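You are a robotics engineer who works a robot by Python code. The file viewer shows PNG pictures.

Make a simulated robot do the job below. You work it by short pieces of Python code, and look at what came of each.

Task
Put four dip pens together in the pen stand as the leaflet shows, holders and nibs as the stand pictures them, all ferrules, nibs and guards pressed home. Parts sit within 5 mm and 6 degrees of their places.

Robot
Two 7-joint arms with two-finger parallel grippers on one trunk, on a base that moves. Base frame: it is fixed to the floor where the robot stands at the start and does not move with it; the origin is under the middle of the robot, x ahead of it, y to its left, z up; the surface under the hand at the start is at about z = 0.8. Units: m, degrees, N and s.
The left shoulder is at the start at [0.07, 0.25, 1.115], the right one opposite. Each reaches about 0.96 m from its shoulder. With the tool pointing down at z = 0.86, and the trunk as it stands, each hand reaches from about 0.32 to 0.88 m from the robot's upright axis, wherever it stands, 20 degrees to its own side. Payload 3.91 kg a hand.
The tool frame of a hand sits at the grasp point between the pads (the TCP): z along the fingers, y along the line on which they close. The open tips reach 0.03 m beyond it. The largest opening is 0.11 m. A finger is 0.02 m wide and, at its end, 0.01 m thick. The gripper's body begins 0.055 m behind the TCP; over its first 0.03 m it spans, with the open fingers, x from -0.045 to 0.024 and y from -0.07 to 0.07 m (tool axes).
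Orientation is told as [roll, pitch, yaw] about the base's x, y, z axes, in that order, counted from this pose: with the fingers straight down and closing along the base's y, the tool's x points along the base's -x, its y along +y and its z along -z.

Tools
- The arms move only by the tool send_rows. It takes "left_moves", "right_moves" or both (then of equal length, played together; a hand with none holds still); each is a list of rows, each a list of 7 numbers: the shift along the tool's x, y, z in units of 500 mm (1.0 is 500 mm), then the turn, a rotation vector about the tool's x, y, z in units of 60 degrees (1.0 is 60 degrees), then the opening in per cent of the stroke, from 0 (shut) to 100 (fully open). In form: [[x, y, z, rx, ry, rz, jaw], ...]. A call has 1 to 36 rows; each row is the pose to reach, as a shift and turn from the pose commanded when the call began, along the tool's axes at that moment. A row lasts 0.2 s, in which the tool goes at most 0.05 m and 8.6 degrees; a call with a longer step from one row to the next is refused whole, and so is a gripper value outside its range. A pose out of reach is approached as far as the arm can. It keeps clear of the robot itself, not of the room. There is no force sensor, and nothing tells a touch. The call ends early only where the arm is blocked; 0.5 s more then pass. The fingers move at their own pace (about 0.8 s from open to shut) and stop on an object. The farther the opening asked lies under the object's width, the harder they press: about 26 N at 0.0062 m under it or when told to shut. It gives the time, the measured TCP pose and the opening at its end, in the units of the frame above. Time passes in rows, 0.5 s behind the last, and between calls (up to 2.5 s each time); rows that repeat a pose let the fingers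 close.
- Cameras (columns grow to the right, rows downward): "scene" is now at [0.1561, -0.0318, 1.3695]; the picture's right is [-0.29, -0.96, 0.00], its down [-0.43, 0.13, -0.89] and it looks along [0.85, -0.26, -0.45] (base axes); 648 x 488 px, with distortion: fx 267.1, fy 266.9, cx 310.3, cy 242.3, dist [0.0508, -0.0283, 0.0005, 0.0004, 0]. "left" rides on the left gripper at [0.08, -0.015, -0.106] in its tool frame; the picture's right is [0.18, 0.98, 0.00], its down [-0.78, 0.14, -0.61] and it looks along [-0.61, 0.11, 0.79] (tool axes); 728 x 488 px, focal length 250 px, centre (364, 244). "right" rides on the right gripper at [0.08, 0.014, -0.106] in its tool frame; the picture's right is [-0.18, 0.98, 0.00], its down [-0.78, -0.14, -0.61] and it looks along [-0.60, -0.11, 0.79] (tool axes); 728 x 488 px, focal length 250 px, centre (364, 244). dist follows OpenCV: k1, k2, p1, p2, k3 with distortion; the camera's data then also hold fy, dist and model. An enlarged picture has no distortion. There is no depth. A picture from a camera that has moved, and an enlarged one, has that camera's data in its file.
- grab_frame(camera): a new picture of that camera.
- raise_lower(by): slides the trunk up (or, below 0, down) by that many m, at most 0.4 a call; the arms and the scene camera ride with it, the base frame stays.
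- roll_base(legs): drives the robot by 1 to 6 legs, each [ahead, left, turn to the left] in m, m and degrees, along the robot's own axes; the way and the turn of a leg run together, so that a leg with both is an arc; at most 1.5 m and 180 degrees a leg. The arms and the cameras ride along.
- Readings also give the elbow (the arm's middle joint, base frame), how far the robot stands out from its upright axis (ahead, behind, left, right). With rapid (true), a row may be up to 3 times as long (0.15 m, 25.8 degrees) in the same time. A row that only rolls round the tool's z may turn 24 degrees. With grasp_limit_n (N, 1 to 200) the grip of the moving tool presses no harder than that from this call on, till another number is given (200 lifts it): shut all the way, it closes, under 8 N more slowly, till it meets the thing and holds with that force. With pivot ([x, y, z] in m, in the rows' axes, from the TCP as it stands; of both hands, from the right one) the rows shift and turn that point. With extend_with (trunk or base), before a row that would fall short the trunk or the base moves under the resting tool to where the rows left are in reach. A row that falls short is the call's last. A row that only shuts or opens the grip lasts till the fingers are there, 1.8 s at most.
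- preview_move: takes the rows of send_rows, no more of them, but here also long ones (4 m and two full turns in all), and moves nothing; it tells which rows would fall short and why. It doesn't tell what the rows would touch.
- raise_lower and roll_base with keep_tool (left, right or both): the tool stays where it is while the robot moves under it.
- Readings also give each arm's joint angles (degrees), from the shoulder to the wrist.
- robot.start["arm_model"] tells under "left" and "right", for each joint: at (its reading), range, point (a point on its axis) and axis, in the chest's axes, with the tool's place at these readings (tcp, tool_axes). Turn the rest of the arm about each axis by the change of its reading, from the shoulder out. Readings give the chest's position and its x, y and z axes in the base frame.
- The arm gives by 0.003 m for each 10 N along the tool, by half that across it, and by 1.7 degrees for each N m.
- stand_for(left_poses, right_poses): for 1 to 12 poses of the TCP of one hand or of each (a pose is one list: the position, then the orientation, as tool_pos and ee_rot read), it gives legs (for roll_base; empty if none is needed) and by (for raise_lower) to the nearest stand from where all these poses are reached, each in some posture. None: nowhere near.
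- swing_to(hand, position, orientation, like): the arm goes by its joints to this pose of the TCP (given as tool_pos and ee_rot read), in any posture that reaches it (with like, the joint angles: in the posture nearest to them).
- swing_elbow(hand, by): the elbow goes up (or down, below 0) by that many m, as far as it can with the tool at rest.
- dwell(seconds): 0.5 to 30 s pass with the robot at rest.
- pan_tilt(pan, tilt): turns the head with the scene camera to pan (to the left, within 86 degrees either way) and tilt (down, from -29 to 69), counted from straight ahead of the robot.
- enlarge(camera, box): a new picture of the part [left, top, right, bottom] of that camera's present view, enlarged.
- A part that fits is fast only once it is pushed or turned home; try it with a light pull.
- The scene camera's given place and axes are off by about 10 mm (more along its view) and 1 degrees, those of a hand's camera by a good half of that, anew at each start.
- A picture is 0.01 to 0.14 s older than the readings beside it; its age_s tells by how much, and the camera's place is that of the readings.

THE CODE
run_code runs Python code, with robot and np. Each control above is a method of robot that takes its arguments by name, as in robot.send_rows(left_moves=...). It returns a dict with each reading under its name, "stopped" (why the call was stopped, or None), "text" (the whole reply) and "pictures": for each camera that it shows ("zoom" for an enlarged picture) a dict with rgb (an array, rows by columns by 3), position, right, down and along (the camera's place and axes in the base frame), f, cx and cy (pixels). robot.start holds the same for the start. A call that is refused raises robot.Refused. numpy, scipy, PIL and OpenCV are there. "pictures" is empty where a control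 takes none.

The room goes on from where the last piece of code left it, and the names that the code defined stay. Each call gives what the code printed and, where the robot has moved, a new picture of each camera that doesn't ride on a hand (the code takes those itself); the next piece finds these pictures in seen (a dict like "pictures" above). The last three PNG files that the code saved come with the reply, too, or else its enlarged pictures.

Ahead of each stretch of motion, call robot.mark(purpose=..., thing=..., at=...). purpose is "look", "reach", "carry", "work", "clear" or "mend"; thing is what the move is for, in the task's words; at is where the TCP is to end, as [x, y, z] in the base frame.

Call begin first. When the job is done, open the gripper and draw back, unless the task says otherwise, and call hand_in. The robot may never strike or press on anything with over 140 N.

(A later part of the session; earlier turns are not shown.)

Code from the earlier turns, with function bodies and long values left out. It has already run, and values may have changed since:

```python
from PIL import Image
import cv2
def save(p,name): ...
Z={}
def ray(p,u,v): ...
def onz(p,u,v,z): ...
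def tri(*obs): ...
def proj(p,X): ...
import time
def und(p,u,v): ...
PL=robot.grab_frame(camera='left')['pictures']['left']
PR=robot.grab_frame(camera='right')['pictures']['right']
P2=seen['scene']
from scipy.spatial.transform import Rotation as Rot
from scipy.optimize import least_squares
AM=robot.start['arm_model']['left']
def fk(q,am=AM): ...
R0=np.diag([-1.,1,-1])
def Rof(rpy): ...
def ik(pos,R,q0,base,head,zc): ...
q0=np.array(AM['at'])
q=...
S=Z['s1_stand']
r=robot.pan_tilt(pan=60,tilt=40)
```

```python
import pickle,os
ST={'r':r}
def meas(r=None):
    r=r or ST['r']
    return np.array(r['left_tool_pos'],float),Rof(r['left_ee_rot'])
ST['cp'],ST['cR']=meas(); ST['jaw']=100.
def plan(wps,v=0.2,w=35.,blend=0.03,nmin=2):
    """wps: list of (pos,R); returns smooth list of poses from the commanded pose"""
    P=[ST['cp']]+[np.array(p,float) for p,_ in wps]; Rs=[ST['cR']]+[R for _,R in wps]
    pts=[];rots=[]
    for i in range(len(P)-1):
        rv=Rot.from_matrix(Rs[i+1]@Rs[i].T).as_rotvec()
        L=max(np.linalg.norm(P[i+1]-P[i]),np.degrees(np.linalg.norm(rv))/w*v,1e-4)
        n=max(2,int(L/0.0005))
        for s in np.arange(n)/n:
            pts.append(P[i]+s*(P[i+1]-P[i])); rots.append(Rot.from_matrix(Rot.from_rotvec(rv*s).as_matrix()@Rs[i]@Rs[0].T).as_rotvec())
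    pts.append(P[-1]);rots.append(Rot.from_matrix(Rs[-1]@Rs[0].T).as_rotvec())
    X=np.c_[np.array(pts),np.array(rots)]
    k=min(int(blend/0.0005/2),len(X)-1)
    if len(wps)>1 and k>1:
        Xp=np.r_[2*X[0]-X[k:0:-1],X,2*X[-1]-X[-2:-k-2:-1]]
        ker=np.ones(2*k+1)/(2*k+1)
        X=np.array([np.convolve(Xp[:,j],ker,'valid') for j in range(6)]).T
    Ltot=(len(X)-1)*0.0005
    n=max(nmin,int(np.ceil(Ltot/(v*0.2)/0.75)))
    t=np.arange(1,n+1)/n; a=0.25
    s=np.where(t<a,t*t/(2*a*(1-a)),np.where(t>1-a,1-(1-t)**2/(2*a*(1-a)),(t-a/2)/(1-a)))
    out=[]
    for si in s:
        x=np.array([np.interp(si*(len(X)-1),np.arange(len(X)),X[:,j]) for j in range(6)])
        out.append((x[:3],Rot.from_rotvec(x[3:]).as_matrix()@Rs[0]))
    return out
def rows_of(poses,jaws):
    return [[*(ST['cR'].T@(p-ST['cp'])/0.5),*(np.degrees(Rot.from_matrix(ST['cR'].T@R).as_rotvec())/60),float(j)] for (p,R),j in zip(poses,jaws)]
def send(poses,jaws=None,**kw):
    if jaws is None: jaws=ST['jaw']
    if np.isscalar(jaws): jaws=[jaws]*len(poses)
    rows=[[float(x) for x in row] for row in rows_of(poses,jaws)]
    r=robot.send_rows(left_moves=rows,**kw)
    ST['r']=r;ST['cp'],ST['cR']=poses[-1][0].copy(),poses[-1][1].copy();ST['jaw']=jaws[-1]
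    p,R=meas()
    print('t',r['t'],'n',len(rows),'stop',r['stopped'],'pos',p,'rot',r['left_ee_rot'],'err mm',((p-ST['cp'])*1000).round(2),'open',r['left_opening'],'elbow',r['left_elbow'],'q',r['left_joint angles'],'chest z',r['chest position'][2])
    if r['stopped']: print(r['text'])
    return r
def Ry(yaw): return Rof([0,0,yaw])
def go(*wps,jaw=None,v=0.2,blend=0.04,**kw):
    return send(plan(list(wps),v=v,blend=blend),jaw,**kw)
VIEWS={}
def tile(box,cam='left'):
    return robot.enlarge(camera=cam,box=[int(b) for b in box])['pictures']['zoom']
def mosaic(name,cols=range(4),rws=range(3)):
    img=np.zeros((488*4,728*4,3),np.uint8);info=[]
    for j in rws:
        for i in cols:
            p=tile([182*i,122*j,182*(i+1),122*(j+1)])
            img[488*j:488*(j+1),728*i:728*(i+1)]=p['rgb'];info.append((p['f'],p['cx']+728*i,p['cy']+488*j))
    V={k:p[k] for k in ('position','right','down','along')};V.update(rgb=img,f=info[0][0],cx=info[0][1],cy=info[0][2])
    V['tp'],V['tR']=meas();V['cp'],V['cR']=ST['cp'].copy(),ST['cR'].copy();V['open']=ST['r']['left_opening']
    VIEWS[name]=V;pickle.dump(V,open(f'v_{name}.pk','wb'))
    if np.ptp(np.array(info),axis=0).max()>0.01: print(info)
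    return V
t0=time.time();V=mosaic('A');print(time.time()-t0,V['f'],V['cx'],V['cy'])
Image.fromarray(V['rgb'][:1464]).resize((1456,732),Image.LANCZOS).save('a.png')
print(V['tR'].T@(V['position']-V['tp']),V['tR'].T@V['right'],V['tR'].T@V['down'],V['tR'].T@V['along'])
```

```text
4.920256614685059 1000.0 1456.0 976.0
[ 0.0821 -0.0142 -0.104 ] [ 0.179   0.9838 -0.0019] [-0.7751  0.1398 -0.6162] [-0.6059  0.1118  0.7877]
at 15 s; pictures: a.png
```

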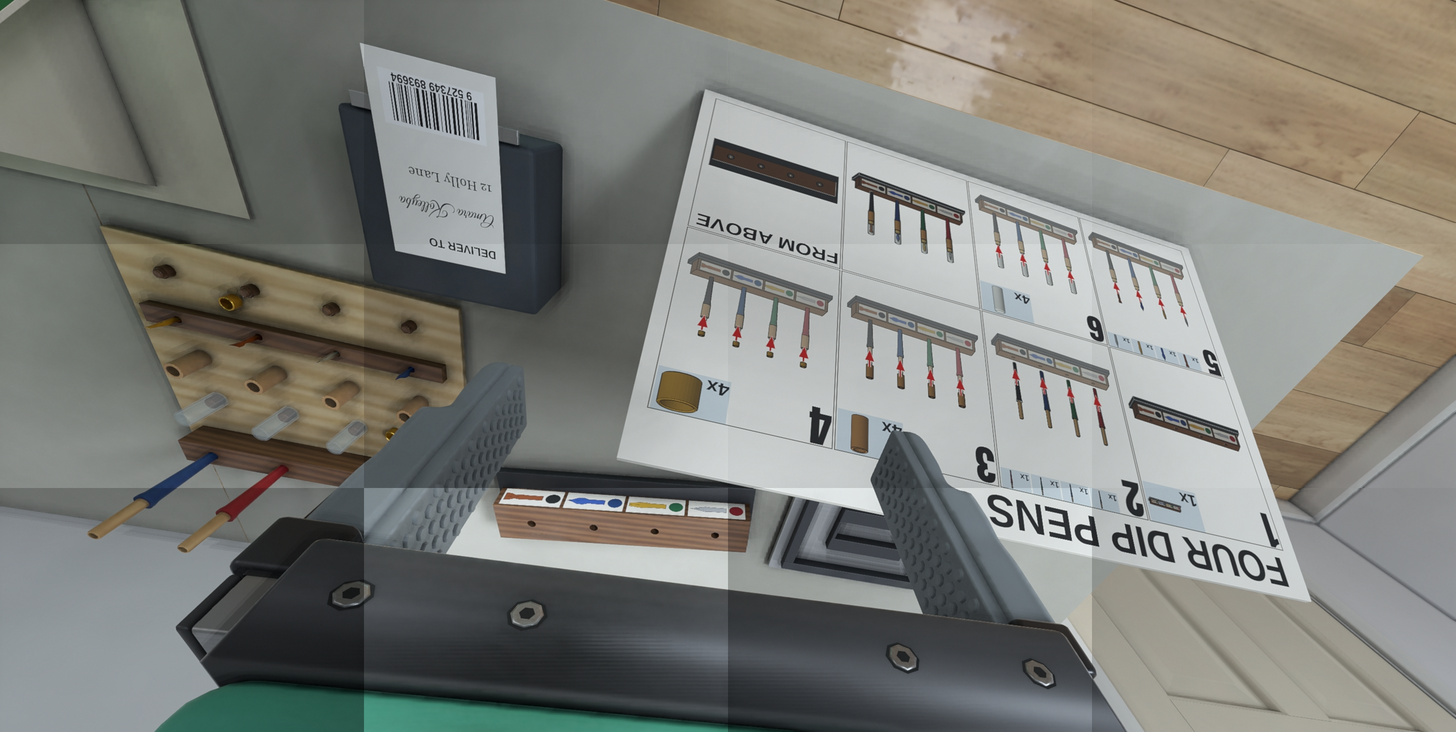

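```python
robot.mark(purpose='look',thing='pen stand holes, on the way to the red holder',at=[0.89,0.09,1.03])
r=go(((0.78,0.13,1.14),Ry(3)),((0.89,0.09,1.03),Ry(5)),jaw=28,blend=0.08)
V=mosaic('B')
Image.fromarray(V['rgb'][:1464]).resize((1456,732),Image.LANCZOS).save('a.png')
print(V['tR'].T@(V['position']-V['tp']),V['tR'].T@V['right'],V['tR'].T@V['down'],V['tR'].T@V['along'])
print(r['text'])
```

```text
t 18.5 n 11 stop None pos [0.8865 0.0901 1.0311] rot [0.2, -0.2, 5.0] err mm [-3.5  0.1  1.1] open 0.0312 elbow [0.5648, 0.2747, 1.2716] q [79.2, 104.1, -87.6, 83.6, -86.7, 82.2, -141.8] chest z 1.255
[ 0.081  -0.0158 -0.1075] [0.1764 0.9843 0.001 ] [-0.7773  0.1399 -0.6133] [-0.6038  0.1073  0.7898]
t: 18.5
left_tool_pos: [0.8865, 0.0901, 1.0311]
left_ee_rot: [0.2, -0.2, 5.0]
left_opening: 0.0312
left_joint angles: [79.2, 104.1, -87.6, 83.6, -86.7, 82.2, -141.8]
left_elbow: [0.5648, 0.2747, 1.2716]
right_tool_pos: [0.0889, -0.6852, 1.2659]
right_ee_rot: [0.0, 0.0, -53.9]
right_opening: 0.1102
right_joint angles: [96.2, 58.2, -65.5, 112.1, 105.4, -115.9, 58.2]
right_elbow: [-0.2435, -0.6893, 1.2902]
left joints allow a turn about the tool's z of: [30.0, -310.0]
trunk travel left (down, up): [-0.693, 0.247]
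robot x, y, heading: [0.0483, -0.1102, -53.9]
stands out: [0.544, 0.29, 0.843, 0.661]
chest position: [0.0522, -0.1116, 1.255]
chest axes: [[0.5891, -0.8081, -0.0022], [0.8081, 0.5891, -0.001], [0.0021, -0.0012, 1.0]]
head pan, tilt: [60.0, 40.1]
at 18 s; pictures: scene, a.png
```

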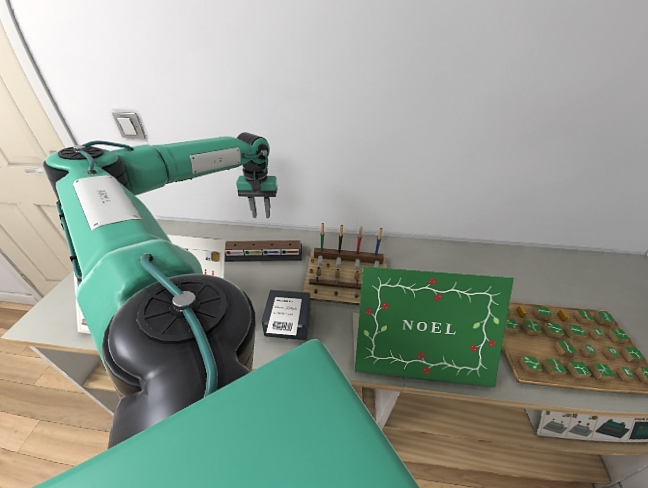

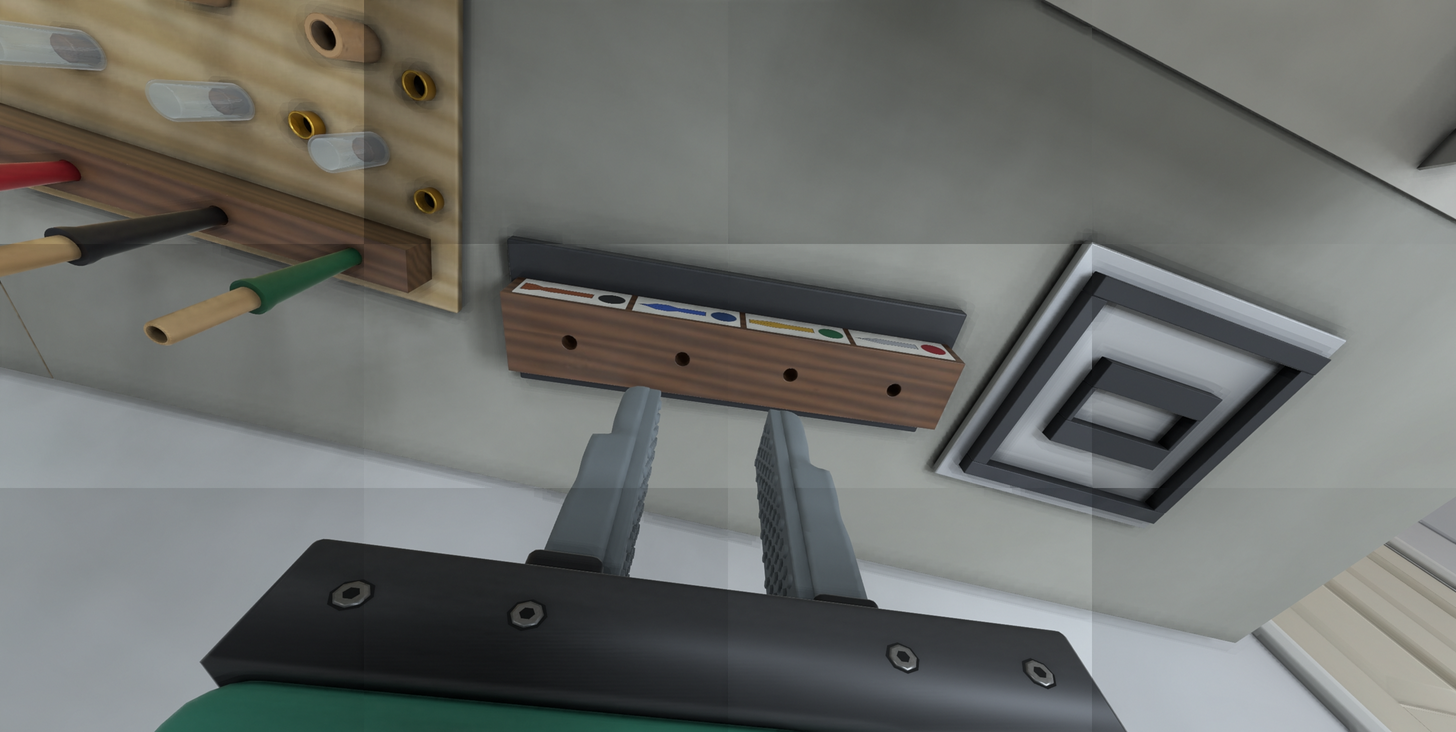

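```python
g=robot.grab_frame(camera='left');print({k:v for k,v in g.items() if k!='pictures'})
p=g['pictures']['left'];print({k:v for k,v in p.items() if k!='rgb'})
print({k:v for k,v in V.items() if k!='rgb'})
r=robot.dwell(seconds=0.5);ST['r']=r;print(r['text'])
p=robot.grab_frame(camera='left')['pictures']['left'];print({k:v for k,v in p.items() if k!='rgb'})
tp,tR=meas();print(tR.T@(p['position']-tp),tR.T@p['right'],tR.T@p['down'],tR.T@p['along'])
```

```text
{'stopped': None, 'text': 'taken', 'taken': ''}
{'position': array([0.8068, 0.0669, 1.1383]), 'right': array([-0.2615,  0.9652,  0.0018]), 'down': array([0.7602, 0.2048, 0.6165]), 'along': array([ 0.5947,  0.1625, -0.7873]), 'f': 250.0, 'cx': 364.0, 'cy': 244.0, 'age_s': 0.053}
{'position': array([0.8068, 0.0669, 1.1383]), 'right': array([-0.2615,  0.9652,  0.0018]), 'down': array([0.7602, 0.2048, 0.6165]), 'along': array([ 0.5947,  0.1625, -0.7873]), 'f': 1000.0, 'cx': 1456.0, 'cy': 976.0, 'tp': array([0.8865, 0.0901, 1.0311]), 'tR': array([[-0.9962, -0.0872,  0.0032],
       [-0.0872,  0.9962,  0.0038],
       [-0.0035,  0.0035, -1.    ]]), 'cp': array([0.89, 0.09, 1.03]), 'cR': array([[-0.9962, -0.0872, -0.    ],
       [-0.0872,  0.9962, -0.    ],
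       [ 0.    , -0.    , -1.    ]]), 'open': 0.0312}
t: 19.0
left_tool_pos: [0.887, 0.0894, 1.0299]
left_ee_rot: [0.2, -0.2, 4.9]
left_opening: 0.0312
left_joint angles: [79.2, 104.0, -87.6, 83.4, -86.7, 82.1, -141.9]
left_elbow: [0.5663, 0.2723, 1.27]
right_tool_pos: [0.0892, -0.6853, 1.2658]
right_ee_rot: [0.0, 0.0, -53.9]
right_opening: 0.1102
right_joint angles: [96.2, 58.2, -65.5, 112.1, 105.4, -115.9, 58.2]
right_elbow: [-0.2435, -0.6893, 1.2902]
trunk travel left (down, up): [-0.693, 0.247]
robot x, y, heading: [0.0483, -0.1102, -53.9]
stands out: [0.544, 0.29, 0.843, 0.66]
chest position: [0.0523, -0.1117, 1.255]
chest axes: [[0.5891, -0.8081, -0.0023], [0.8081, 0.5891, -0.0011], [0.0023, -0.0013, 1.0]]
head pan, tilt: [60.0, 40.1]
{'position': array([0.8082, 0.0689, 1.1362]), 'right': array([-0.2633,  0.9647,  0.003 ]), 'down': array([0.7601, 0.2055, 0.6165]), 'along': array([ 0.594 ,  0.1647, -0.7873]), 'f': 250.0, 'cx': 364.0, 'cy': 244.0, 'age_s': 0.031}
[ 0.0799 -0.0133 -0.1066] [ 0.1799  0.9837 -0.0002] [-0.777   0.142  -0.6133] [-0.6031  0.1106  0.7898]
at 19 s; pictures: scene
```

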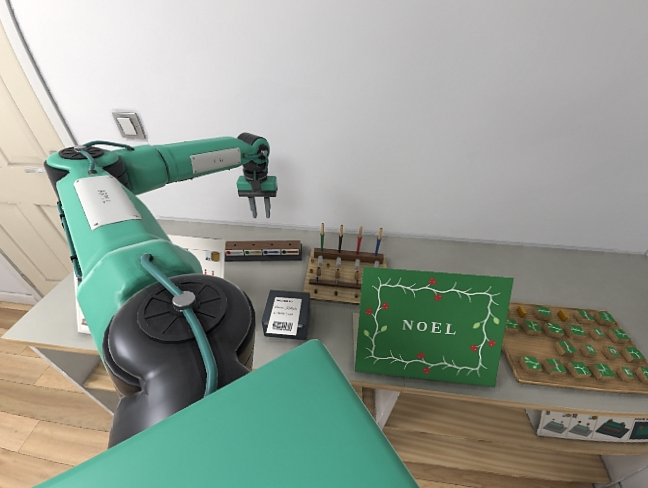

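```python
V2=mosaic('B2')
def gray(a): return cv2.cvtColor(a,cv2.COLOR_RGB2GRAY).astype(np.float32)
def shift(A,B,c,h=60):
    a=gray(A[c[1]-h:c[1]+h,c[0]-h:c[0]+h]);b=gray(B[c[1]-h:c[1]+h,c[0]-h:c[0]+h])
    w=np.eye(2,3,dtype=np.float32)
    s,_=cv2.phaseCorrelate(a,b);w[:,2]=s
    cc,w=cv2.findTransformECC(a,b,w,cv2.MOTION_TRANSLATION,(3,100,1e-6),None,3)
    return w[:,2],round(cc,3)
for c in [(1138,684),(1364,718),(1580,750),(1788,780),(316,662),(836,172),(2300,800),(1054,1228),(1260,790)]:
    print(c,shift(V['rgb'],V2['rgb'],c))
```

```text
(1138, 684) (array([ 1.1442, -0.1608], dtype=float32), 0.993)
(1364, 718) (array([ 1.5814, -0.2312], dtype=float32), 0.99)
(1580, 750) (array([ 1.9864, -0.2736], dtype=float32), 0.988)
(1788, 780) (array([ 2.4636, -0.2595], dtype=float32), 0.962)
(316, 662) (array([-0.6963, -0.4669], dtype=float32), 0.963)
(836, 172) (array([ 0.6574, -1.1828], dtype=float32), 0.996)
(2300, 800) (array([ 3.4851, -0.3605], dtype=float32), 0.989)
(1054, 1228) (array([0.0035, 0.0087], dtype=float32), 0.999)
(1260, 790) (array([ 0.0568, -0.1367], dtype=float32), 0.999)
at 19 s; pictures: 070_zoom.png, 071_zoom.png, 072_zoom.png
```

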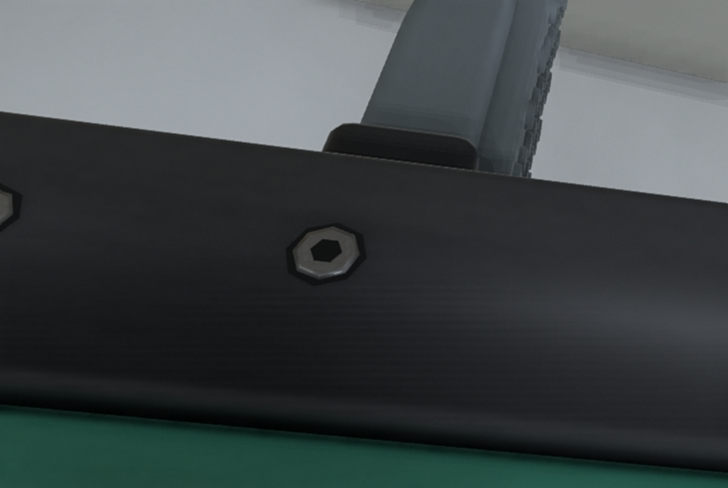

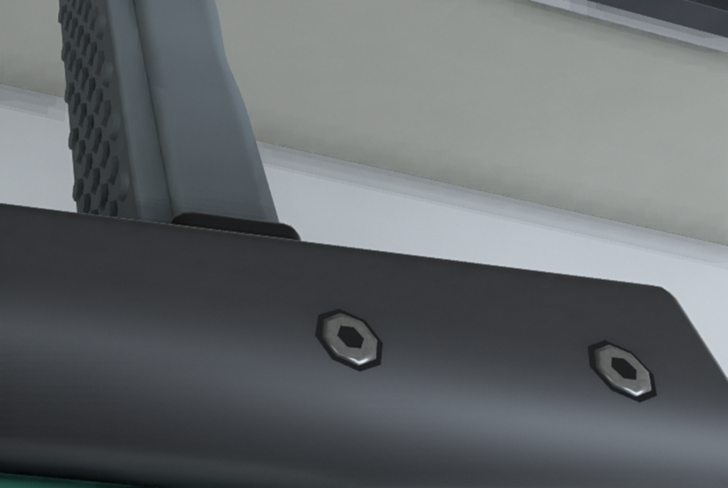

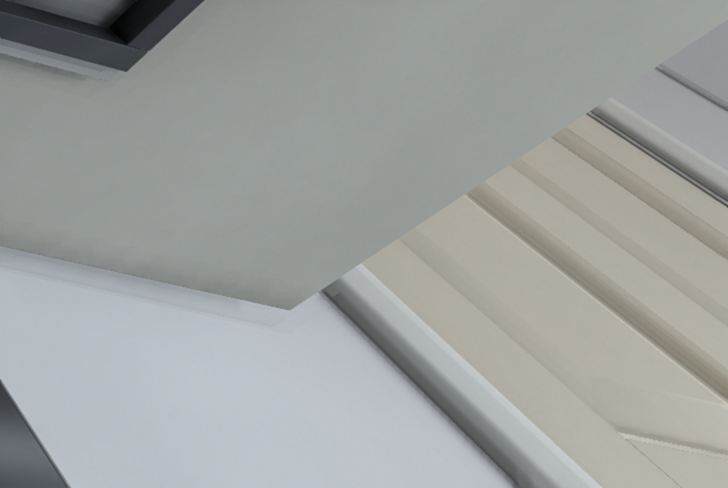

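```python
def goh(*wps,jaw=None,v=0.2,blend=0.04,hold=2,**kw):
    P=plan(list(wps),v=v,blend=blend);P+= [P[-1]]*hold
    return send(P,jaw,**kw)
def show(V,name='a.png',box=None,scale=0.5,flip=False):
    a=V['rgb'][:1464] if box is None else V['rgb'][box[1]:box[3],box[0]:box[2]]
    im=Image.fromarray(a); im=im.resize((int(im.width*scale),int(im.height*scale)),Image.LANCZOS)
    if flip: im=im.rotate(180)
    im.save(name)
robot.mark(purpose='look',thing='parts tray, on the way to the red holder',at=[0.84,-0.15,1.04])
r=goh(((0.84,-0.15,1.04),Ry(5)))
V=mosaic('C');show(V)
```

```text
t 21.2 n 11 stop None pos [ 0.8374 -0.149   1.0403] rot [0.3, -0.2, 5.0] err mm [-2.6  1.   0.3] open 0.0312 elbow [0.6459, 0.1701, 1.2514] q [77.5, 84.9, -80.4, 93.6, -91.6, 87.1, -112.5] chest z 1.2611
at 21 s; pictures: scene, a.png
```

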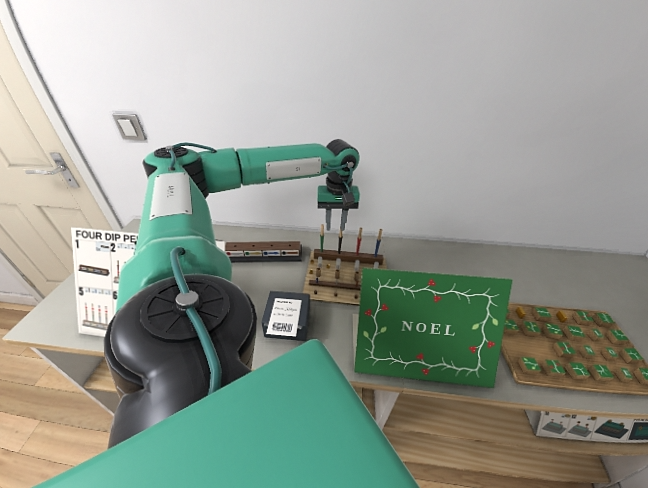

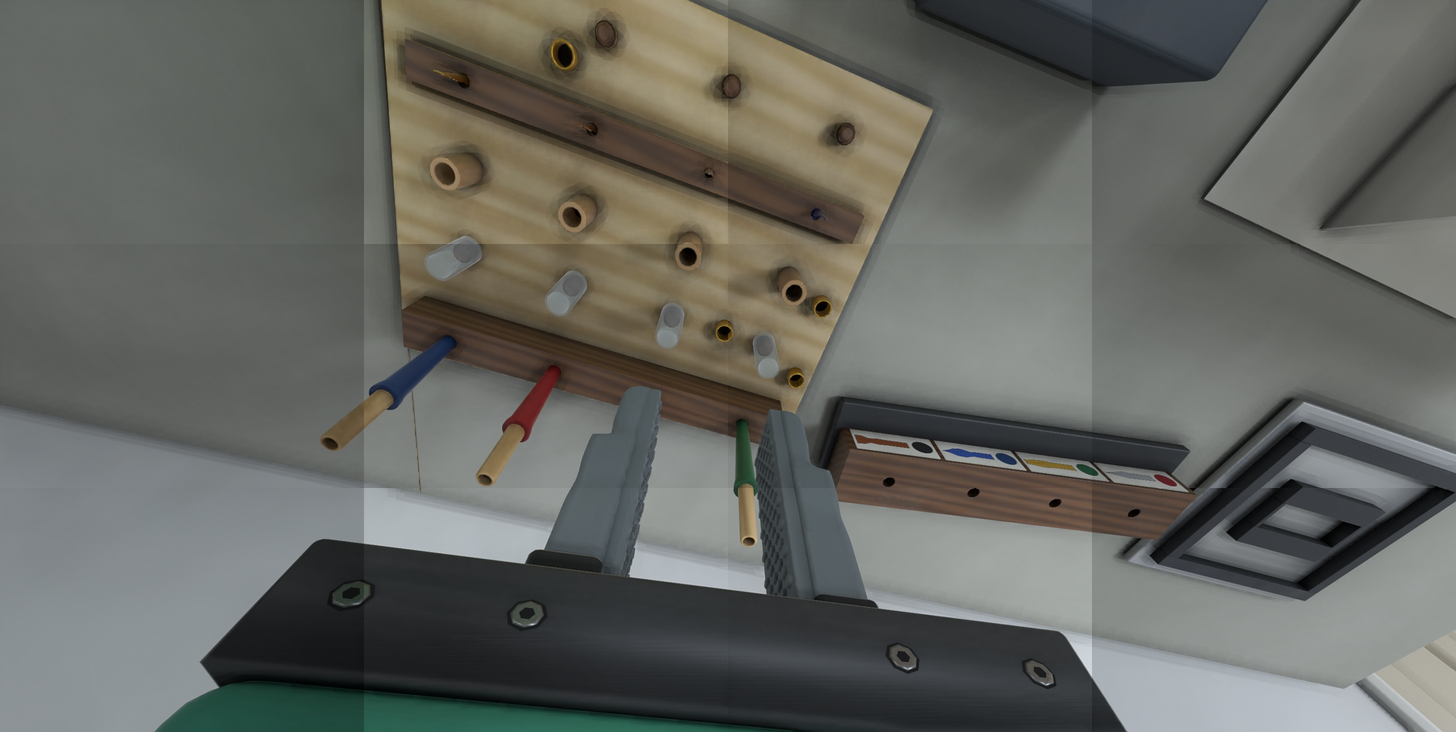

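```python
from scipy.ndimage import map_coordinates,gaussian_filter
def orth(M):
    u,_,vt=np.linalg.svd(M);return u@vt
EX={'t':np.array([0.08,-0.015,-0.106]),'R':orth(np.array([[0.178,0.984,0],[-0.7765,0.1405,-0.614],[-0.604,0.11,0.789]]).T)}
EX0={k:v.copy() for k,v in EX.items()}
def pose(V): return V.get('p',V['tp']),V.get('R',V['tR'])
def cam(V):
    p,R=pose(V);return p+R@EX['t'],R@EX['R']
def pj(V,X,c=None):
    C,R=c or cam(V);d=(np.asarray(X)-C)@R
    return np.stack([V['cx']+V['f']*d[...,0]/d[...,2],V['cy']+V['f']*d[...,1]/d[...,2]],-1)
def bp(V,uv,z):
    C,R=cam(V);uv=np.asarray(uv,float)
    d=np.stack([(uv[...,0]-V['cx'])/V['f'],(uv[...,1]-V['cy'])/V['f'],np.ones(uv.shape[:-1])],-1)@R.T
    return C+d*((z-C[2])/d[...,2])[...,None]
def samp(V,X):
    uv=pj(V,X)-0.5   # continuous coords -> array index
    return cv2.remap(V['rgb'],uv[...,0].astype(np.float32),uv[...,1].astype(np.float32),cv2.INTER_CUBIC).astype(np.float32)
def ortho(V,c,half=0.012,n=240):
    s=(np.arange(n)+0.5)/n*2*half-half
    X=np.stack(np.broadcast_arrays(c[0]-s[:,None],c[1]-s[None,:],c[2]),-1)   # up = +x, right = -y
    return np.clip(samp(V,X),0,255).astype(np.uint8)
OBS={'A':dict(h3=(531,523),h2=(593,528),h1=(654,531),h0=(714,535),Tblue=(95,535),Tred=(184,548),g3=(175,369),g2=(255,383),g1=(333,400),f3=(228,302)),
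'B2':dict(h3=(570,342),h2=(683,358),h1=(791,374),h0=(895,389),Tgreen=(157,335),g0=(322,35),f1=(415,85),f0=(426,201),f2=(302,125)),
'C':dict(h3=(889,482),h2=(973,492),h1=(1055,503),h0=(1134,513),Tblue=(331,443),Tred=(485,479),Tgreen=(749,541),g3=(444,173),g2=(573,215),g1=(688,256),g0=(794,292),f3=(563,54),f2=(724,332),f0=(796,379),f1=(822,307))}
OBS={v:{k:np.array(x,float)*2+1 for k,x in d.items()} for v,d in OBS.items()}
LM={}
def triV(obs):
    A=np.zeros((3,3));b=np.zeros(3)
    for V,uv in obs:
        C,R=cam(V);d=R@np.array([(uv[0]-V['cx'])/V['f'],(uv[1]-V['cy'])/V['f'],1]);d/=np.linalg.norm(d);M=np.eye(3)-np.outer(d,d);A+=M;b+=M@C
    return np.linalg.solve(A,b)
def BA(spx=0.5,sp=0.0004,sr=0.08,st=0.005,verbose=True):
    vs=list(OBS);ks=sorted({k for v in vs for k in OBS[v] if sum(k in OBS[w] for w in vs)>1})
    X0=np.array([LM[k] if k in LM else triV([(VIEWS[v],OBS[v][k]) for v in vs if k in OBS[v]]) for k in ks])
    idx={v:[(ks.index(k),OBS[v][k]) for k in OBS[v] if k in ks] for v in vs}
    I={v:np.array([i for i,_ in idx[v]]) for v in vs};U={v:np.array([u for _,u in idx[v]]) for v in vs}
    def un(x):
        t=EX0['t']+x[:3]*1e-3;R=Rot.from_rotvec(np.radians(x[3:6])).as_matrix()@EX0['R']
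        ps={v:(VIEWS[v]['tp']+x[6+6*i:9+6*i]*1e-3,Rot.from_rotvec(np.radians(x[9+6*i:12+6*i])).as_matrix()@VIEWS[v]['tR']) for i,v in enumerate(vs)}
        return t,R,ps,X0+x[6+6*len(vs):].reshape(-1,3)*1e-3
    def f(x):
        t,R,ps,X=un(x);res=[x[:3]*1e-3/st,x[3:6]/0.6]
        for i,v in enumerate(vs):
            res+=[x[6+6*i:9+6*i]*1e-3/sp,x[9+6*i:12+6*i]/sr]
        for v in vs:
            p,Rr=ps[v];res.append((pj(VIEWS[v],X[I[v]],(p+Rr@t,Rr@R))-U[v]).ravel()/spx)
        return np.concatenate(res)
    s=least_squares(f,np.zeros(6+6*len(vs)+3*len(ks)),loss='soft_l1',f_scale=2.0)
    t,R,ps,X=un(s.x);EX['t'],EX['R']=t,R
    for v in vs: VIEWS[v]['p'],VIEWS[v]['R']=ps[v]
    for k,x in zip(ks,X): LM[k]=x
    if verbose:
        sd=np.sqrt(np.diag(np.linalg.inv(s.jac.T@s.jac)))
        print('ex',s.x[:6].round(2),'sd',sd[:6].round(2))
        for i,v in enumerate(vs):
            e=np.linalg.norm(pj(VIEWS[v],X[I[v]])-U[v],axis=1)
            print(v,s.x[6+6*i:12+6*i].round(2),'rms',np.sqrt((e**2).mean()).round(2),'worst',ks[I[v][e.argmax()]],e.max().round(2))
BA(spx=1.5)
for k in LM: print(k,LM[k])
def sheet(ims,name='a.png',w=6):
    ims=list(ims)
    while len(ims)%w: ims.append(np.zeros_like(ims[0]))
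    Image.fromarray(np.vstack([np.hstack(ims[i:i+w]) for i in range(0,len(ims),w)])).save(name)
sheet([ortho(VIEWS[v],LM[k]) for v,k in [('C','h3'),('B2','h3'),('B2','h0'),('C','Tred'),('C','Tgreen'),('B2','Tgreen'),('C','g1'),('C','g3'),('B2','g0'),('C','f2'),('C','f3'),('B2','f0')]])
```

```text
ex [ 0.31  0.68 -0.11 -0.18  1.15 -0.55] sd [4.91 4.93 5.   0.17 0.22 0.13]
A [ 0.06  0.04 -0.09  0.02  0.    0.02] rms 1.18 worst g2 2.51
B2 [-0.04  0.06  0.13  0.01  0.01 -0.05] rms 0.45 worst h2 0.78
C [-0.01 -0.1  -0.03 -0.03  0.    0.03] rms 0.58 worst g2 1.27
Tblue [ 0.9193 -0.306   0.9551]
Tgreen [ 0.9246 -0.11    0.9576]
Tred [ 0.9211 -0.2404  0.9557]
f0 [ 0.8907 -0.0791  0.817 ]
f1 [ 0.8389 -0.0805  0.8167]
f2 [ 0.8716 -0.1374  0.817 ]
f3 [ 0.7582 -0.2525  0.8158]
g0 [ 0.8294 -0.1065  0.841 ]
g1 [ 0.8277 -0.1713  0.8367]
g2 [ 0.8242 -0.2366  0.8371]
g3 [ 0.8233 -0.3034  0.836 ]
h0 [0.9143 0.2114 0.8457]
h1 [0.9225 0.1443 0.8452]
h2 [0.9307 0.0772 0.8445]
h3 [0.9387 0.0101 0.8446]
at 21 s; pictures: a.png
```

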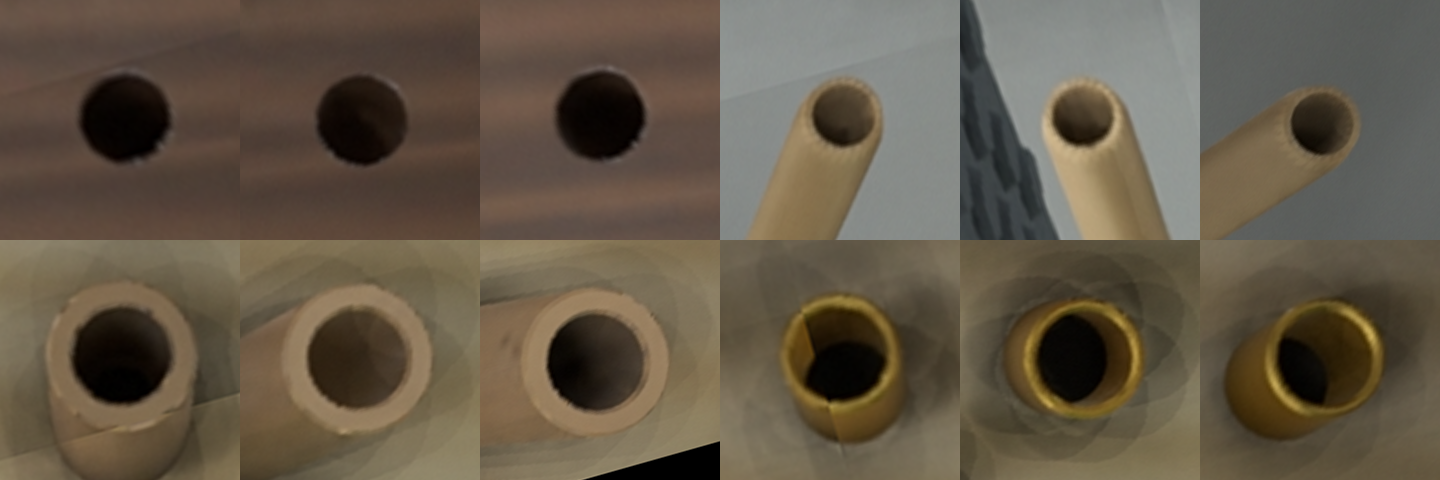

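```python
from scipy.ndimage import gaussian_filter1d
def circ(V,c,r0,tol=0.0007,pol=1,ang=(0,360),it=2,fixr=None,sig=0.00012,mode='edge'):
    c=np.array(c,float);th=np.radians(np.arange(ang[0],ang[1],3.));step=2e-5
    for k in range(it):
        rr=np.arange(r0-tol-0.0005,r0+tol+0.0005,step)
        X=np.stack(np.broadcast_arrays(c[0]+np.cos(th)[:,None]*rr,c[1]+np.sin(th)[:,None]*rr,c[2]),-1)
        I=samp(V,X).mean(-1);I=gaussian_filter1d(I,1.0,axis=0,mode='nearest')
        G=pol*gaussian_filter1d(I,sig/step,axis=1,order=1,mode='nearest') if mode=='edge' else -pol*gaussian_filter1d(I,0.0003/step,axis=1,order=2,mode='nearest')
        m=np.abs(rr-r0)<=tol;j=np.argmax(np.where(m,G,-1e9),1);w=G[np.arange(len(th)),j]
        P=np.c_[np.cos(th),np.sin(th)]*rr[j][:,None]*1000;w=np.sqrt(np.clip(w/np.median(w),0.01,1.3))
        def f(x): return np.r_[w*(np.linalg.norm(P-x[:2],axis=1)-x[2]),0 if fixr is None else 5*(x[2]-fixr*1000)]
        s=least_squares(f,[0,0,r0*1000],loss='cauchy',f_scale=0.08)
        c[:2]+=s.x[:2]/1000;r0=s.x[2]/1000;tol=max(tol*0.6,0.0003)
    return c,r0,np.median(np.abs(s.fun[:-1]))
def kind(k):
    return {'h':(0.0045,'edge'),'T':(0.0031,'edge'),'g':(0.005,'edge'),'f':(0.0052,'ridge')}[k[0]]
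def refine(v,k,uv=None,pr=True):
    V=VIEWS[v];c=LM[k] if uv is None else bp(V,uv,LM[k][2]);r0,mode=kind(k)
    c,r,e=circ(V,c,r0,mode=mode,it=3)
    OBS.setdefault(v,{})[k]=pj(V,c)
    if pr: print(v,k,((c-LM[k])*1000).round(2)[:2],'r',round(r*1000,2),'e',round(e,3))
    return c,r
for v in ('A','B2','C'):
    for k in list(OBS[v]): refine(v,k,OBS[v][k])
BA(spx=0.4)
for k in LM: print(k,LM[k])
```

```text
A h3 [0.28 0.09] r 4.38 e 0.071
A h2 [0.42 0.24] r 4.33 e 0.115
A h1 [-0.04  0.44] r 4.3 e 0.083
A h0 [-0.15  0.57] r 4.3 e 0.078
A Tblue [ 1.25 -0.55] r 3.52 e 0.078
A Tred [-0.39  0.06] r 3.46 e 0.041
A g3 [ 0.07 -0.08] r 5.26 e 0.055
A g2 [-1.52 -0.63] r 5.12 e 0.143
A g1 [-0.42  0.43] r 4.6 e 0.058
A f3 [-0.02 -0.55] r 5.5 e 0.057
B2 h3 [-0.02 -0.2 ] r 4.46 e 0.056
B2 h2 [ 0.19 -0.06] r 4.47 e 0.023
B2 h1 [ 0.25 -0.02] r 4.47 e 0.046
B2 h0 [ 0.43 -0.03] r 4.42 e 0.043
B2 Tgreen [-0.39 -0.23] r 3.1 e 0.024
B2 g0 [-0.23  0.46] r 4.84 e 0.02
B2 f1 [-0.12 -0.11] r 5.37 e 0.034
B2 f0 [ 0.06 -0.29] r 5.37 e 0.042
B2 f2 [-0.22 -0.31] r 5.37 e 0.077
C h3 [ 0.16 -0.51] r 4.42 e 0.045
C h2 [ 0.24 -0.1 ] r 4.42 e 0.044
C h1 [ 0.04 -0.33] r 4.4 e 0.073
C h0 [ 0.02 -0.62] r 4.35 e 0.084
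C Tblue [ 0.19 -0.64] r 3.13 e 0.023
C Tred [ 0.43 -0.38] r 3.11 e 0.022
C Tgreen [ 0.38 -0.3 ] r 3.06 e 0.023
C g3 [0.06 0.3 ] r 4.95 e 0.023
C g2 [ 1.36 -0.51] r 4.9 e 0.018
C g1 [ 0.43 -0.18] r 4.88 e 0.04
C g0 [ 0.2 -0.1] r 4.8 e 0.037
C f3 [ 0.06 -0.15] r 5.4 e 0.043
C f2 [0.67 0.1 ] r 5.3 e 0.043
C f0 [0.81 0.42] r 5.32 e 0.058
C f1 [0.64 0.67] r 5.34 e 0.027
ex [-0.46  1.83 -0.21 -0.19  1.25 -0.61] sd [4.82 4.98 5.   0.13 0.17 0.12]
A [ 0.16 -0.02 -0.15  0.01 -0.02 -0.02] rms 1.91 worst g2 5.43
B2 [-0.08  0.29  0.18 -0.01  0.02  0.05] rms 0.08 worst g0 0.17
C [-0.09 -0.27 -0.02 -0.    0.01 -0.02] rms 0.25 worst g2 0.62
Tblue [ 0.9213 -0.3067  0.9532]
Tgreen [ 0.9254 -0.1091  0.9572]
Tred [ 0.9225 -0.24    0.9545]
f0 [ 0.8911 -0.0777  0.8177]
f1 [ 0.8392 -0.0789  0.8178]
f2 [ 0.872  -0.1361  0.8175]
f3 [ 0.7582 -0.2514  0.816 ]
g0 [ 0.8298 -0.1053  0.8403]
g1 [ 0.8284 -0.1703  0.8353]
g2 [ 0.8253 -0.2358  0.8376]
g3 [ 0.8234 -0.3019  0.8359]
h0 [0.9148 0.2134 0.8446]
h1 [0.923  0.1461 0.8443]
h2 [0.9312 0.0787 0.8439]
h3 [0.9394 0.0113 0.8436]
at 21 s; pictures: none, as the robot has not moved
```

```python
for k in ['Tblue','Tred','g3','g2','g1','f3']: OBS['A'].pop(k,None)
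def crop(V,c,h=200,s=2,grid=50):
    x0,y0=int(c[0]-h),int(c[1]-h)
    a=cv2.resize(V['rgb'][y0:y0+2*h,x0:x0+2*h],None,fx=s,fy=s,interpolation=cv2.INTER_CUBIC)
    a=np.clip(a.astype(float)*1.4,0,255).astype(np.uint8)
    for x in range((x0//grid+1)*grid,x0+2*h,grid):
        cv2.line(a,(int((x-x0)*s),0),(int((x-x0)*s),8),(255,255,0),1);cv2.putText(a,str(x),(int((x-x0)*s)-15,22),0,0.4,(255,255,0),1)
    for y in range((y0//grid+1)*grid,y0+2*h,grid):
        cv2.line(a,(0,int((y-y0)*s)),(8,int((y-y0)*s)),(255,255,0),1);cv2.putText(a,str(y),(10,int((y-y0)*s)+4),0,0.4,(255,255,0),1)
    return a
sheet([crop(VIEWS['A'],(950,850),170),crop(VIEWS['A'],(1850,980),170)],'a.png',2)
sheet([crop(VIEWS['C'],(1260,900),170),crop(VIEWS['C'],(1580,950),170)],'b.png',2)
```

```text
at 21 s; pictures: a.png, b.png
```

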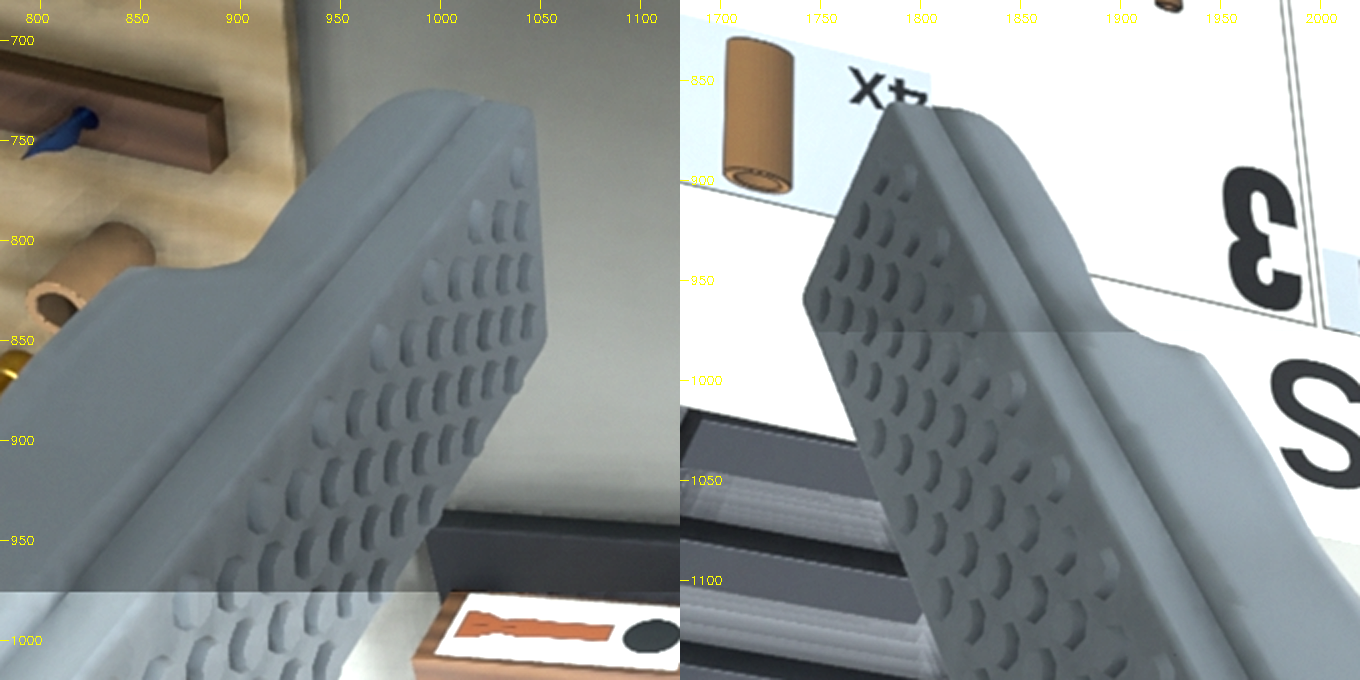

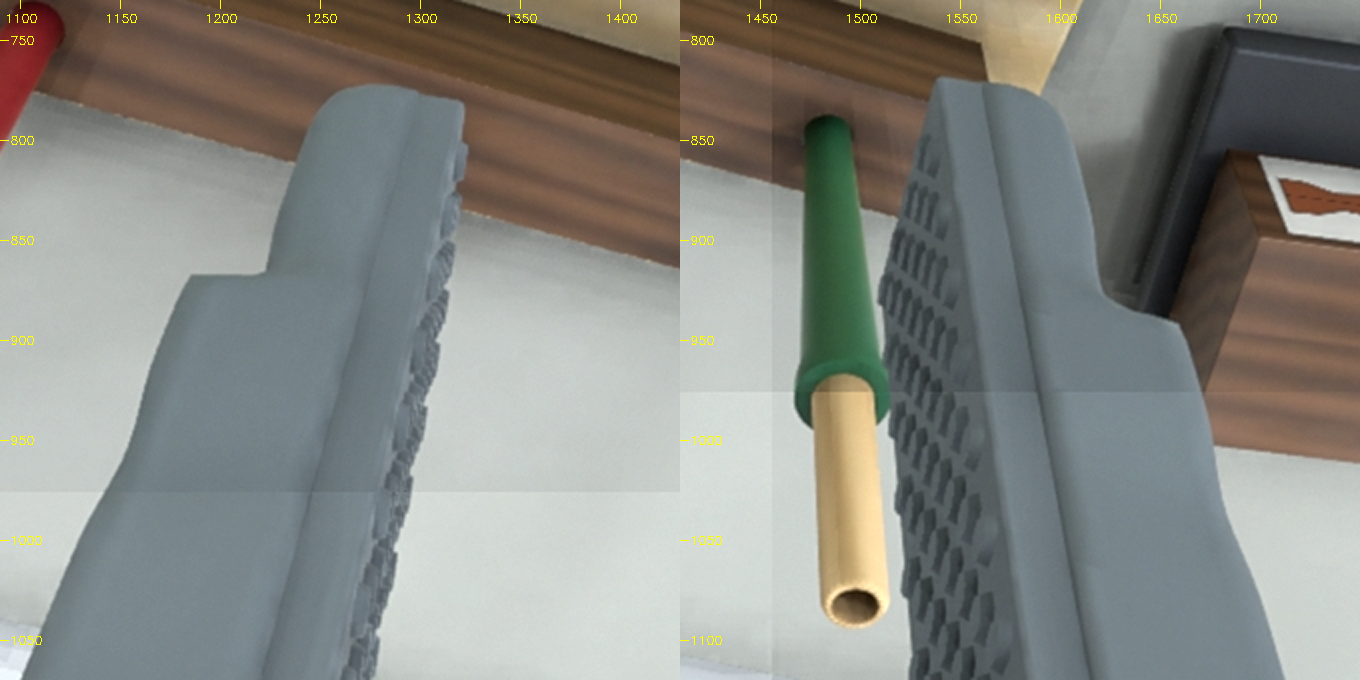

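```python
FING=[(0.1102,-1,'n',(1046,734)),(0.1102,-1,'f',(1053.5,849)),(0.1102,-1,'g',(1023.5,729.5)),(0.1102,-1,'s',(842,814)),
(0.1102,1,'n',(1784,861)),(0.1102,1,'f',(1741.5,958.5)),(0.1102,1,'g',(1805,862.5)),(0.1102,1,'s',(1942,987.5)),
(0.0312,-1,'n',(1322,781)),(0.0312,-1,'g',(1299.5,776)),(0.0312,-1,'s',(1185.5,867.5)),
(0.0312,1,'n',(1539,818.5)),(0.0312,1,'g',(1562.5,821)),(0.0312,1,'s',(1659.5,941.5))]
VM=dict(f=1000.,cx=1456.,cy=976.)
def fres(t,R,y):
    w,d,g,sx,sy,sz=np.array([10,0.3,3.5,10,14,10])*1e-3+y*1e-3
    out=[]
    for o,s,k,uv in FING:
        X={'n':(w,s*(o/2+d),0.03),'f':(-w,s*(o/2+d),0.03),'g':(w,s*(o/2+g),0.03),'s':(sx,s*(o/2+sy),sz)}[k]
        out.append(pj(VM,np.array(X),(t,R))-uv)
    return np.concatenate(out)
def f(x): return fres(EX0['t']+x[:3]*1e-3,Rot.from_rotvec(np.radians([x[3],1.25,x[4]])).as_matrix()@EX0['R'],x[5:])
s=least_squares(f,np.zeros(11));print(s.x.round(2),s.fun.round(1),np.sqrt(np.diag(np.linalg.inv(s.jac.T@s.jac))).round(2))
def BA(spx=0.4,sp=0.0004,sr=0.08,st=0.005,verbose=True):
    vs=list(OBS);ks=sorted({k for v in vs for k in OBS[v] if sum(k in OBS[w] for w in vs)>1})
    X0=np.array([LM[k] if k in LM else triV([(VIEWS[v],OBS[v][k]) for v in vs if k in OBS[v]]) for k in ks])
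    idx={v:[(ks.index(k),OBS[v][k]) for k in OBS[v] if k in ks] for v in vs}
    I={v:np.array([i for i,_ in idx[v]]) for v in vs};U={v:np.array([u for _,u in idx[v]]) for v in vs}
    def un(x):
        t=EX0['t']+x[:3]*1e-3;R=Rot.from_rotvec(np.radians(x[3:6])).as_matrix()@EX0['R']
        ps={v:(VIEWS[v]['tp']+x[6+6*i:9+6*i]*1e-3,Rot.from_rotvec(np.radians(x[9+6*i:12+6*i])).as_matrix()@VIEWS[v]['tR']) for i,v in enumerate(vs)}
        return t,R,ps,X0+x[6+6*len(vs):-6].reshape(-1,3)*1e-3
    def f(x):
        t,R,ps,X=un(x);res=[x[:3]*1e-3/st,x[3:6]/1.0,fres(t,R,x[-6:])/1.0]
        for i,v in enumerate(vs):
            res+=[x[6+6*i:9+6*i]*1e-3/sp,x[9+6*i:12+6*i]/sr]
        for v in vs:
            p,Rr=ps[v];res.append((pj(VIEWS[v],X[I[v]],(p+Rr@t,Rr@R))-U[v]).ravel()/(spx*VIEWS[v]['f']/1000))
        return np.concatenate(res)
    s=least_squares(f,np.zeros(12+6*len(vs)+3*len(ks)),loss='soft_l1',f_scale=2.0)
    t,R,ps,X=un(s.x);EX['t'],EX['R']=t,R
    for v in vs: VIEWS[v]['p'],VIEWS[v]['R']=ps[v]
    for k,x in zip(ks,X): LM[k]=x
    if verbose:
        sd=np.sqrt(np.diag(np.linalg.inv(s.jac.T@s.jac)))
        print('ex',s.x[:6].round(2),'sd',sd[:6].round(2),'fing',s.x[-6:].round(2))
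        for i,v in enumerate(vs):
            e=np.linalg.norm(pj(VIEWS[v],X[I[v]])-U[v],axis=1)
            print(v,s.x[6+6*i:12+6*i].round(2),'rms',np.sqrt((e**2).mean()).round(2),'worst',ks[I[v][e.argmax()]],e.max().round(2))
BA()
for k in LM: print(k,LM[k])
```

```text
[ -2.79   4.88  -0.01  -0.1   -0.61  -0.39   0.64   0.81   0.04   0.58 -10.19] [ 0.7 -0.4 -0.5  0.3 -1.1 -0.   1.6 -0.6  0.6 -1.1 -0.5 -0.5 -0.1  0.8  1.1 -0.  -0.3 -0.3 -0.6  0.8 -0.3 -0.   0.1 -0.6 -1.8  0.6  0.3  1.1] [0.2  0.4  0.34 0.12 0.08 0.07 0.12 0.12 0.28 0.17 0.45]
ex [-2.75  4.91  0.03 -0.09  1.23 -0.6 ] sd [0.46 0.28 0.42 0.09 0.17 0.06] fing [ -0.39   0.63   0.79   0.04   0.57 -10.16]
A [-0.    0.01 -0.03  0.02  0.01 -0.02] rms 0.09 worst h3 0.12
B2 [-0.05  0.01  0.03 -0.01 -0.01  0.04] rms 0.07 worst g0 0.11
C [ 0.05 -0.02 -0.   -0.01  0.   -0.03] rms 0.1 worst g0 0.15
Tblue [ 0.9213 -0.3067  0.9532]
Tgreen [ 0.9272 -0.1061  0.9575]
Tred [ 0.9225 -0.24    0.9545]
f0 [ 0.8931 -0.075   0.8182]
f1 [ 0.8414 -0.0762  0.8183]
f2 [ 0.8741 -0.1333  0.8181]
f3 [ 0.7582 -0.2514  0.816 ]
g0 [ 0.832  -0.1025  0.8408]
g1 [ 0.8284 -0.1703  0.8353]
g2 [ 0.8253 -0.2358  0.8376]
g3 [ 0.8234 -0.3019  0.8359]
h0 [0.9171 0.2157 0.8443]
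h1 [0.9252 0.1485 0.8442]
h2 [0.9333 0.0811 0.844 ]
h3 [0.9414 0.0138 0.8439]
at 21 s; pictures: none, as the robot has not moved
```

```python
VC=VIEWS['C']
for k,z in [('Tblue',0.9575),('Tred',0.9575),('g1',0.8408),('g2',0.8408),('g3',0.8408),('f3',0.8182)]:
    LM[k]=bp(VC,OBS['C'][k],z);print(k,LM[k])
def sync():
    "take the measured pose as the commanded one (free air only)"
    ST['cp'],ST['cR']=meas()
print(meas()[0]-ST['cp'])
sync()
T=LM['Tred']
robot.mark(purpose='reach',thing='red holder',at=[T[0],T[1],0.955])
r=goh(((T[0],T[1],1.003),Ry(5)),v=0.15)
V=mosaic('D');show(V)
```

```text
Tblue [ 0.9198 -0.3005  0.9575]
Tred [ 0.9223 -0.2358  0.9575]
g1 [ 0.8295 -0.1673  0.8408]
g2 [ 0.827  -0.2321  0.8408]
g3 [ 0.8246 -0.2968  0.8408]
f3 [ 0.7605 -0.2479  0.8182]
[-0.0026  0.001   0.0003]
t 22.9 n 8 stop None pos [ 0.9216 -0.2359  1.002 ] rot [-0.3, 0.2, 4.9] err mm [-0.71 -0.12 -1.  ] open 0.0312 elbow [0.6853, 0.0542, 1.2304] q [78.9, 66.8, -84.0, 66.9, -92.1, 84.1, -121.2] chest z 1.2627
at 23 s; pictures: scene, a.png
```

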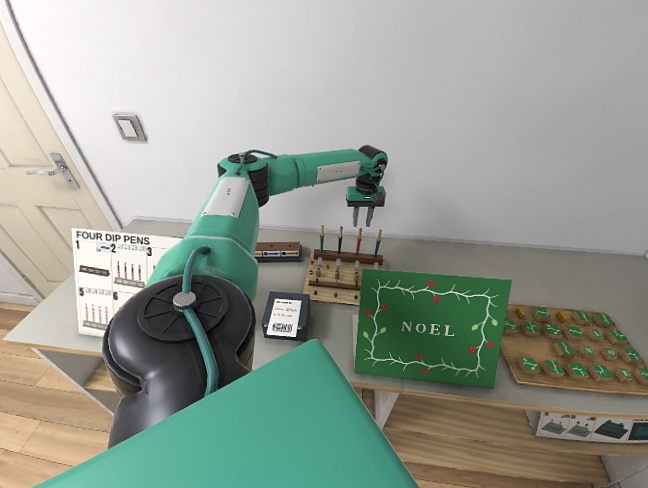

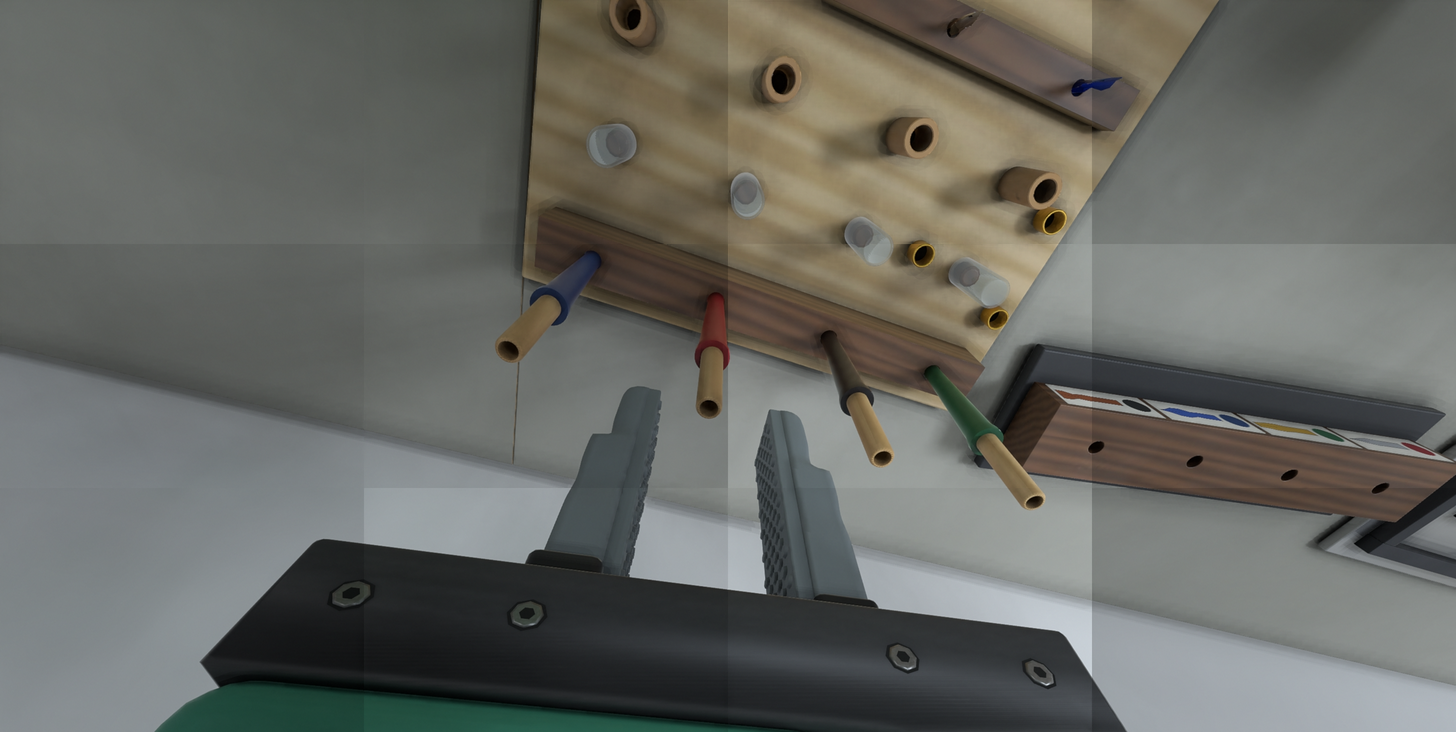

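```python
LM['Tblack']=bp(V,(1764,915),0.9575)
for k in ['h0','h1','h2','h3','Tblue','Tred','Tblack','Tgreen','g0','g1','g2','g3','f0','f1','f2']: refine('D',k)
BA()
for k in LM: print(k,LM[k])
sheet([crop(V,(1420,710),170),crop(V,(1700,790),170)],'a.png',2)
sheet([crop(VC,(1030,850),170),crop(VIEWS['B2'],(510,590),230,s=340/230)],'b.png',2)
```

```text
D h0 [ 0.39 -1.09] r 4.37 e 0.064
D h1 [ 0.28 -0.92] r 4.47 e 0.089
D h2 [ 0.23 -0.87] r 4.48 e 0.052
D h3 [ 0.18 -0.93] r 4.48 e 0.054
D Tblue [ 0.49 -1.33] r 3.12 e 0.014
D Tred [ 0.91 -0.76] r 3.46 e 0.094
D Tblack [0.4  0.44] r 3.1 e 0.016
D Tgreen [ 0.49 -0.4 ] r 3.09 e 0.035
D g0 [-0.09 -0.72] r 4.8 e 0.018
D g1 [-0.1  -0.83] r 4.8 e 0.003
D g2 [-0.15 -1.01] r 4.82 e 0.015
D g3 [-0.08 -0.59] r 4.14 e 0.056
D f0 [ 0.17 -0.84] r 5.34 e 0.02
D f1 [-0.07 -0.62] r 5.36 e 0.017
D f2 [ 0.05 -0.83] r 5.34 e 0.016
ex [-2.65  5.09  0.03 -0.03  1.2  -0.57] sd [0.43 0.23 0.41 0.07 0.16 0.05] fing [ -0.39   0.64   0.79   0.1    0.55 -10.22]
A [-0.11  0.08 -0.03  0.03  0.03 -0.01] rms 0.1 worst h3 0.14
B2 [ 0.1  -0.08  0.08 -0.05 -0.    0.03] rms 0.13 worst h0 0.17
C [ 0.14 -0.32  0.14 -0.04  0.02 -0.04] rms 0.5 worst Tred 1.21
D [-0.13  0.33 -0.2   0.03 -0.05  0.01] rms 0.32 worst g3 0.66
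Tblue [ 0.9204 -0.3016  0.9571]
Tgreen [ 0.9274 -0.1066  0.9577]
Tred [ 0.9229 -0.2363  0.9576]
f0 [ 0.8934 -0.0756  0.818 ]
f1 [ 0.8415 -0.0767  0.8183]
f2 [ 0.8743 -0.134   0.8181]
f3 [ 0.7605 -0.2479  0.8182]
g0 [ 0.8321 -0.103   0.8408]
g1 [ 0.8295 -0.1679  0.841 ]
g2 [ 0.827  -0.2328  0.841 ]
g3 [ 0.8246 -0.297   0.8418]
h0 [0.9177 0.2157 0.8435]
h1 [0.9257 0.1482 0.8436]
h2 [0.9337 0.0808 0.8436]
h3 [0.9418 0.0133 0.8436]
Tblack [ 0.9249 -0.172   0.9575]
at 23 s; pictures: a.png, b.png
```

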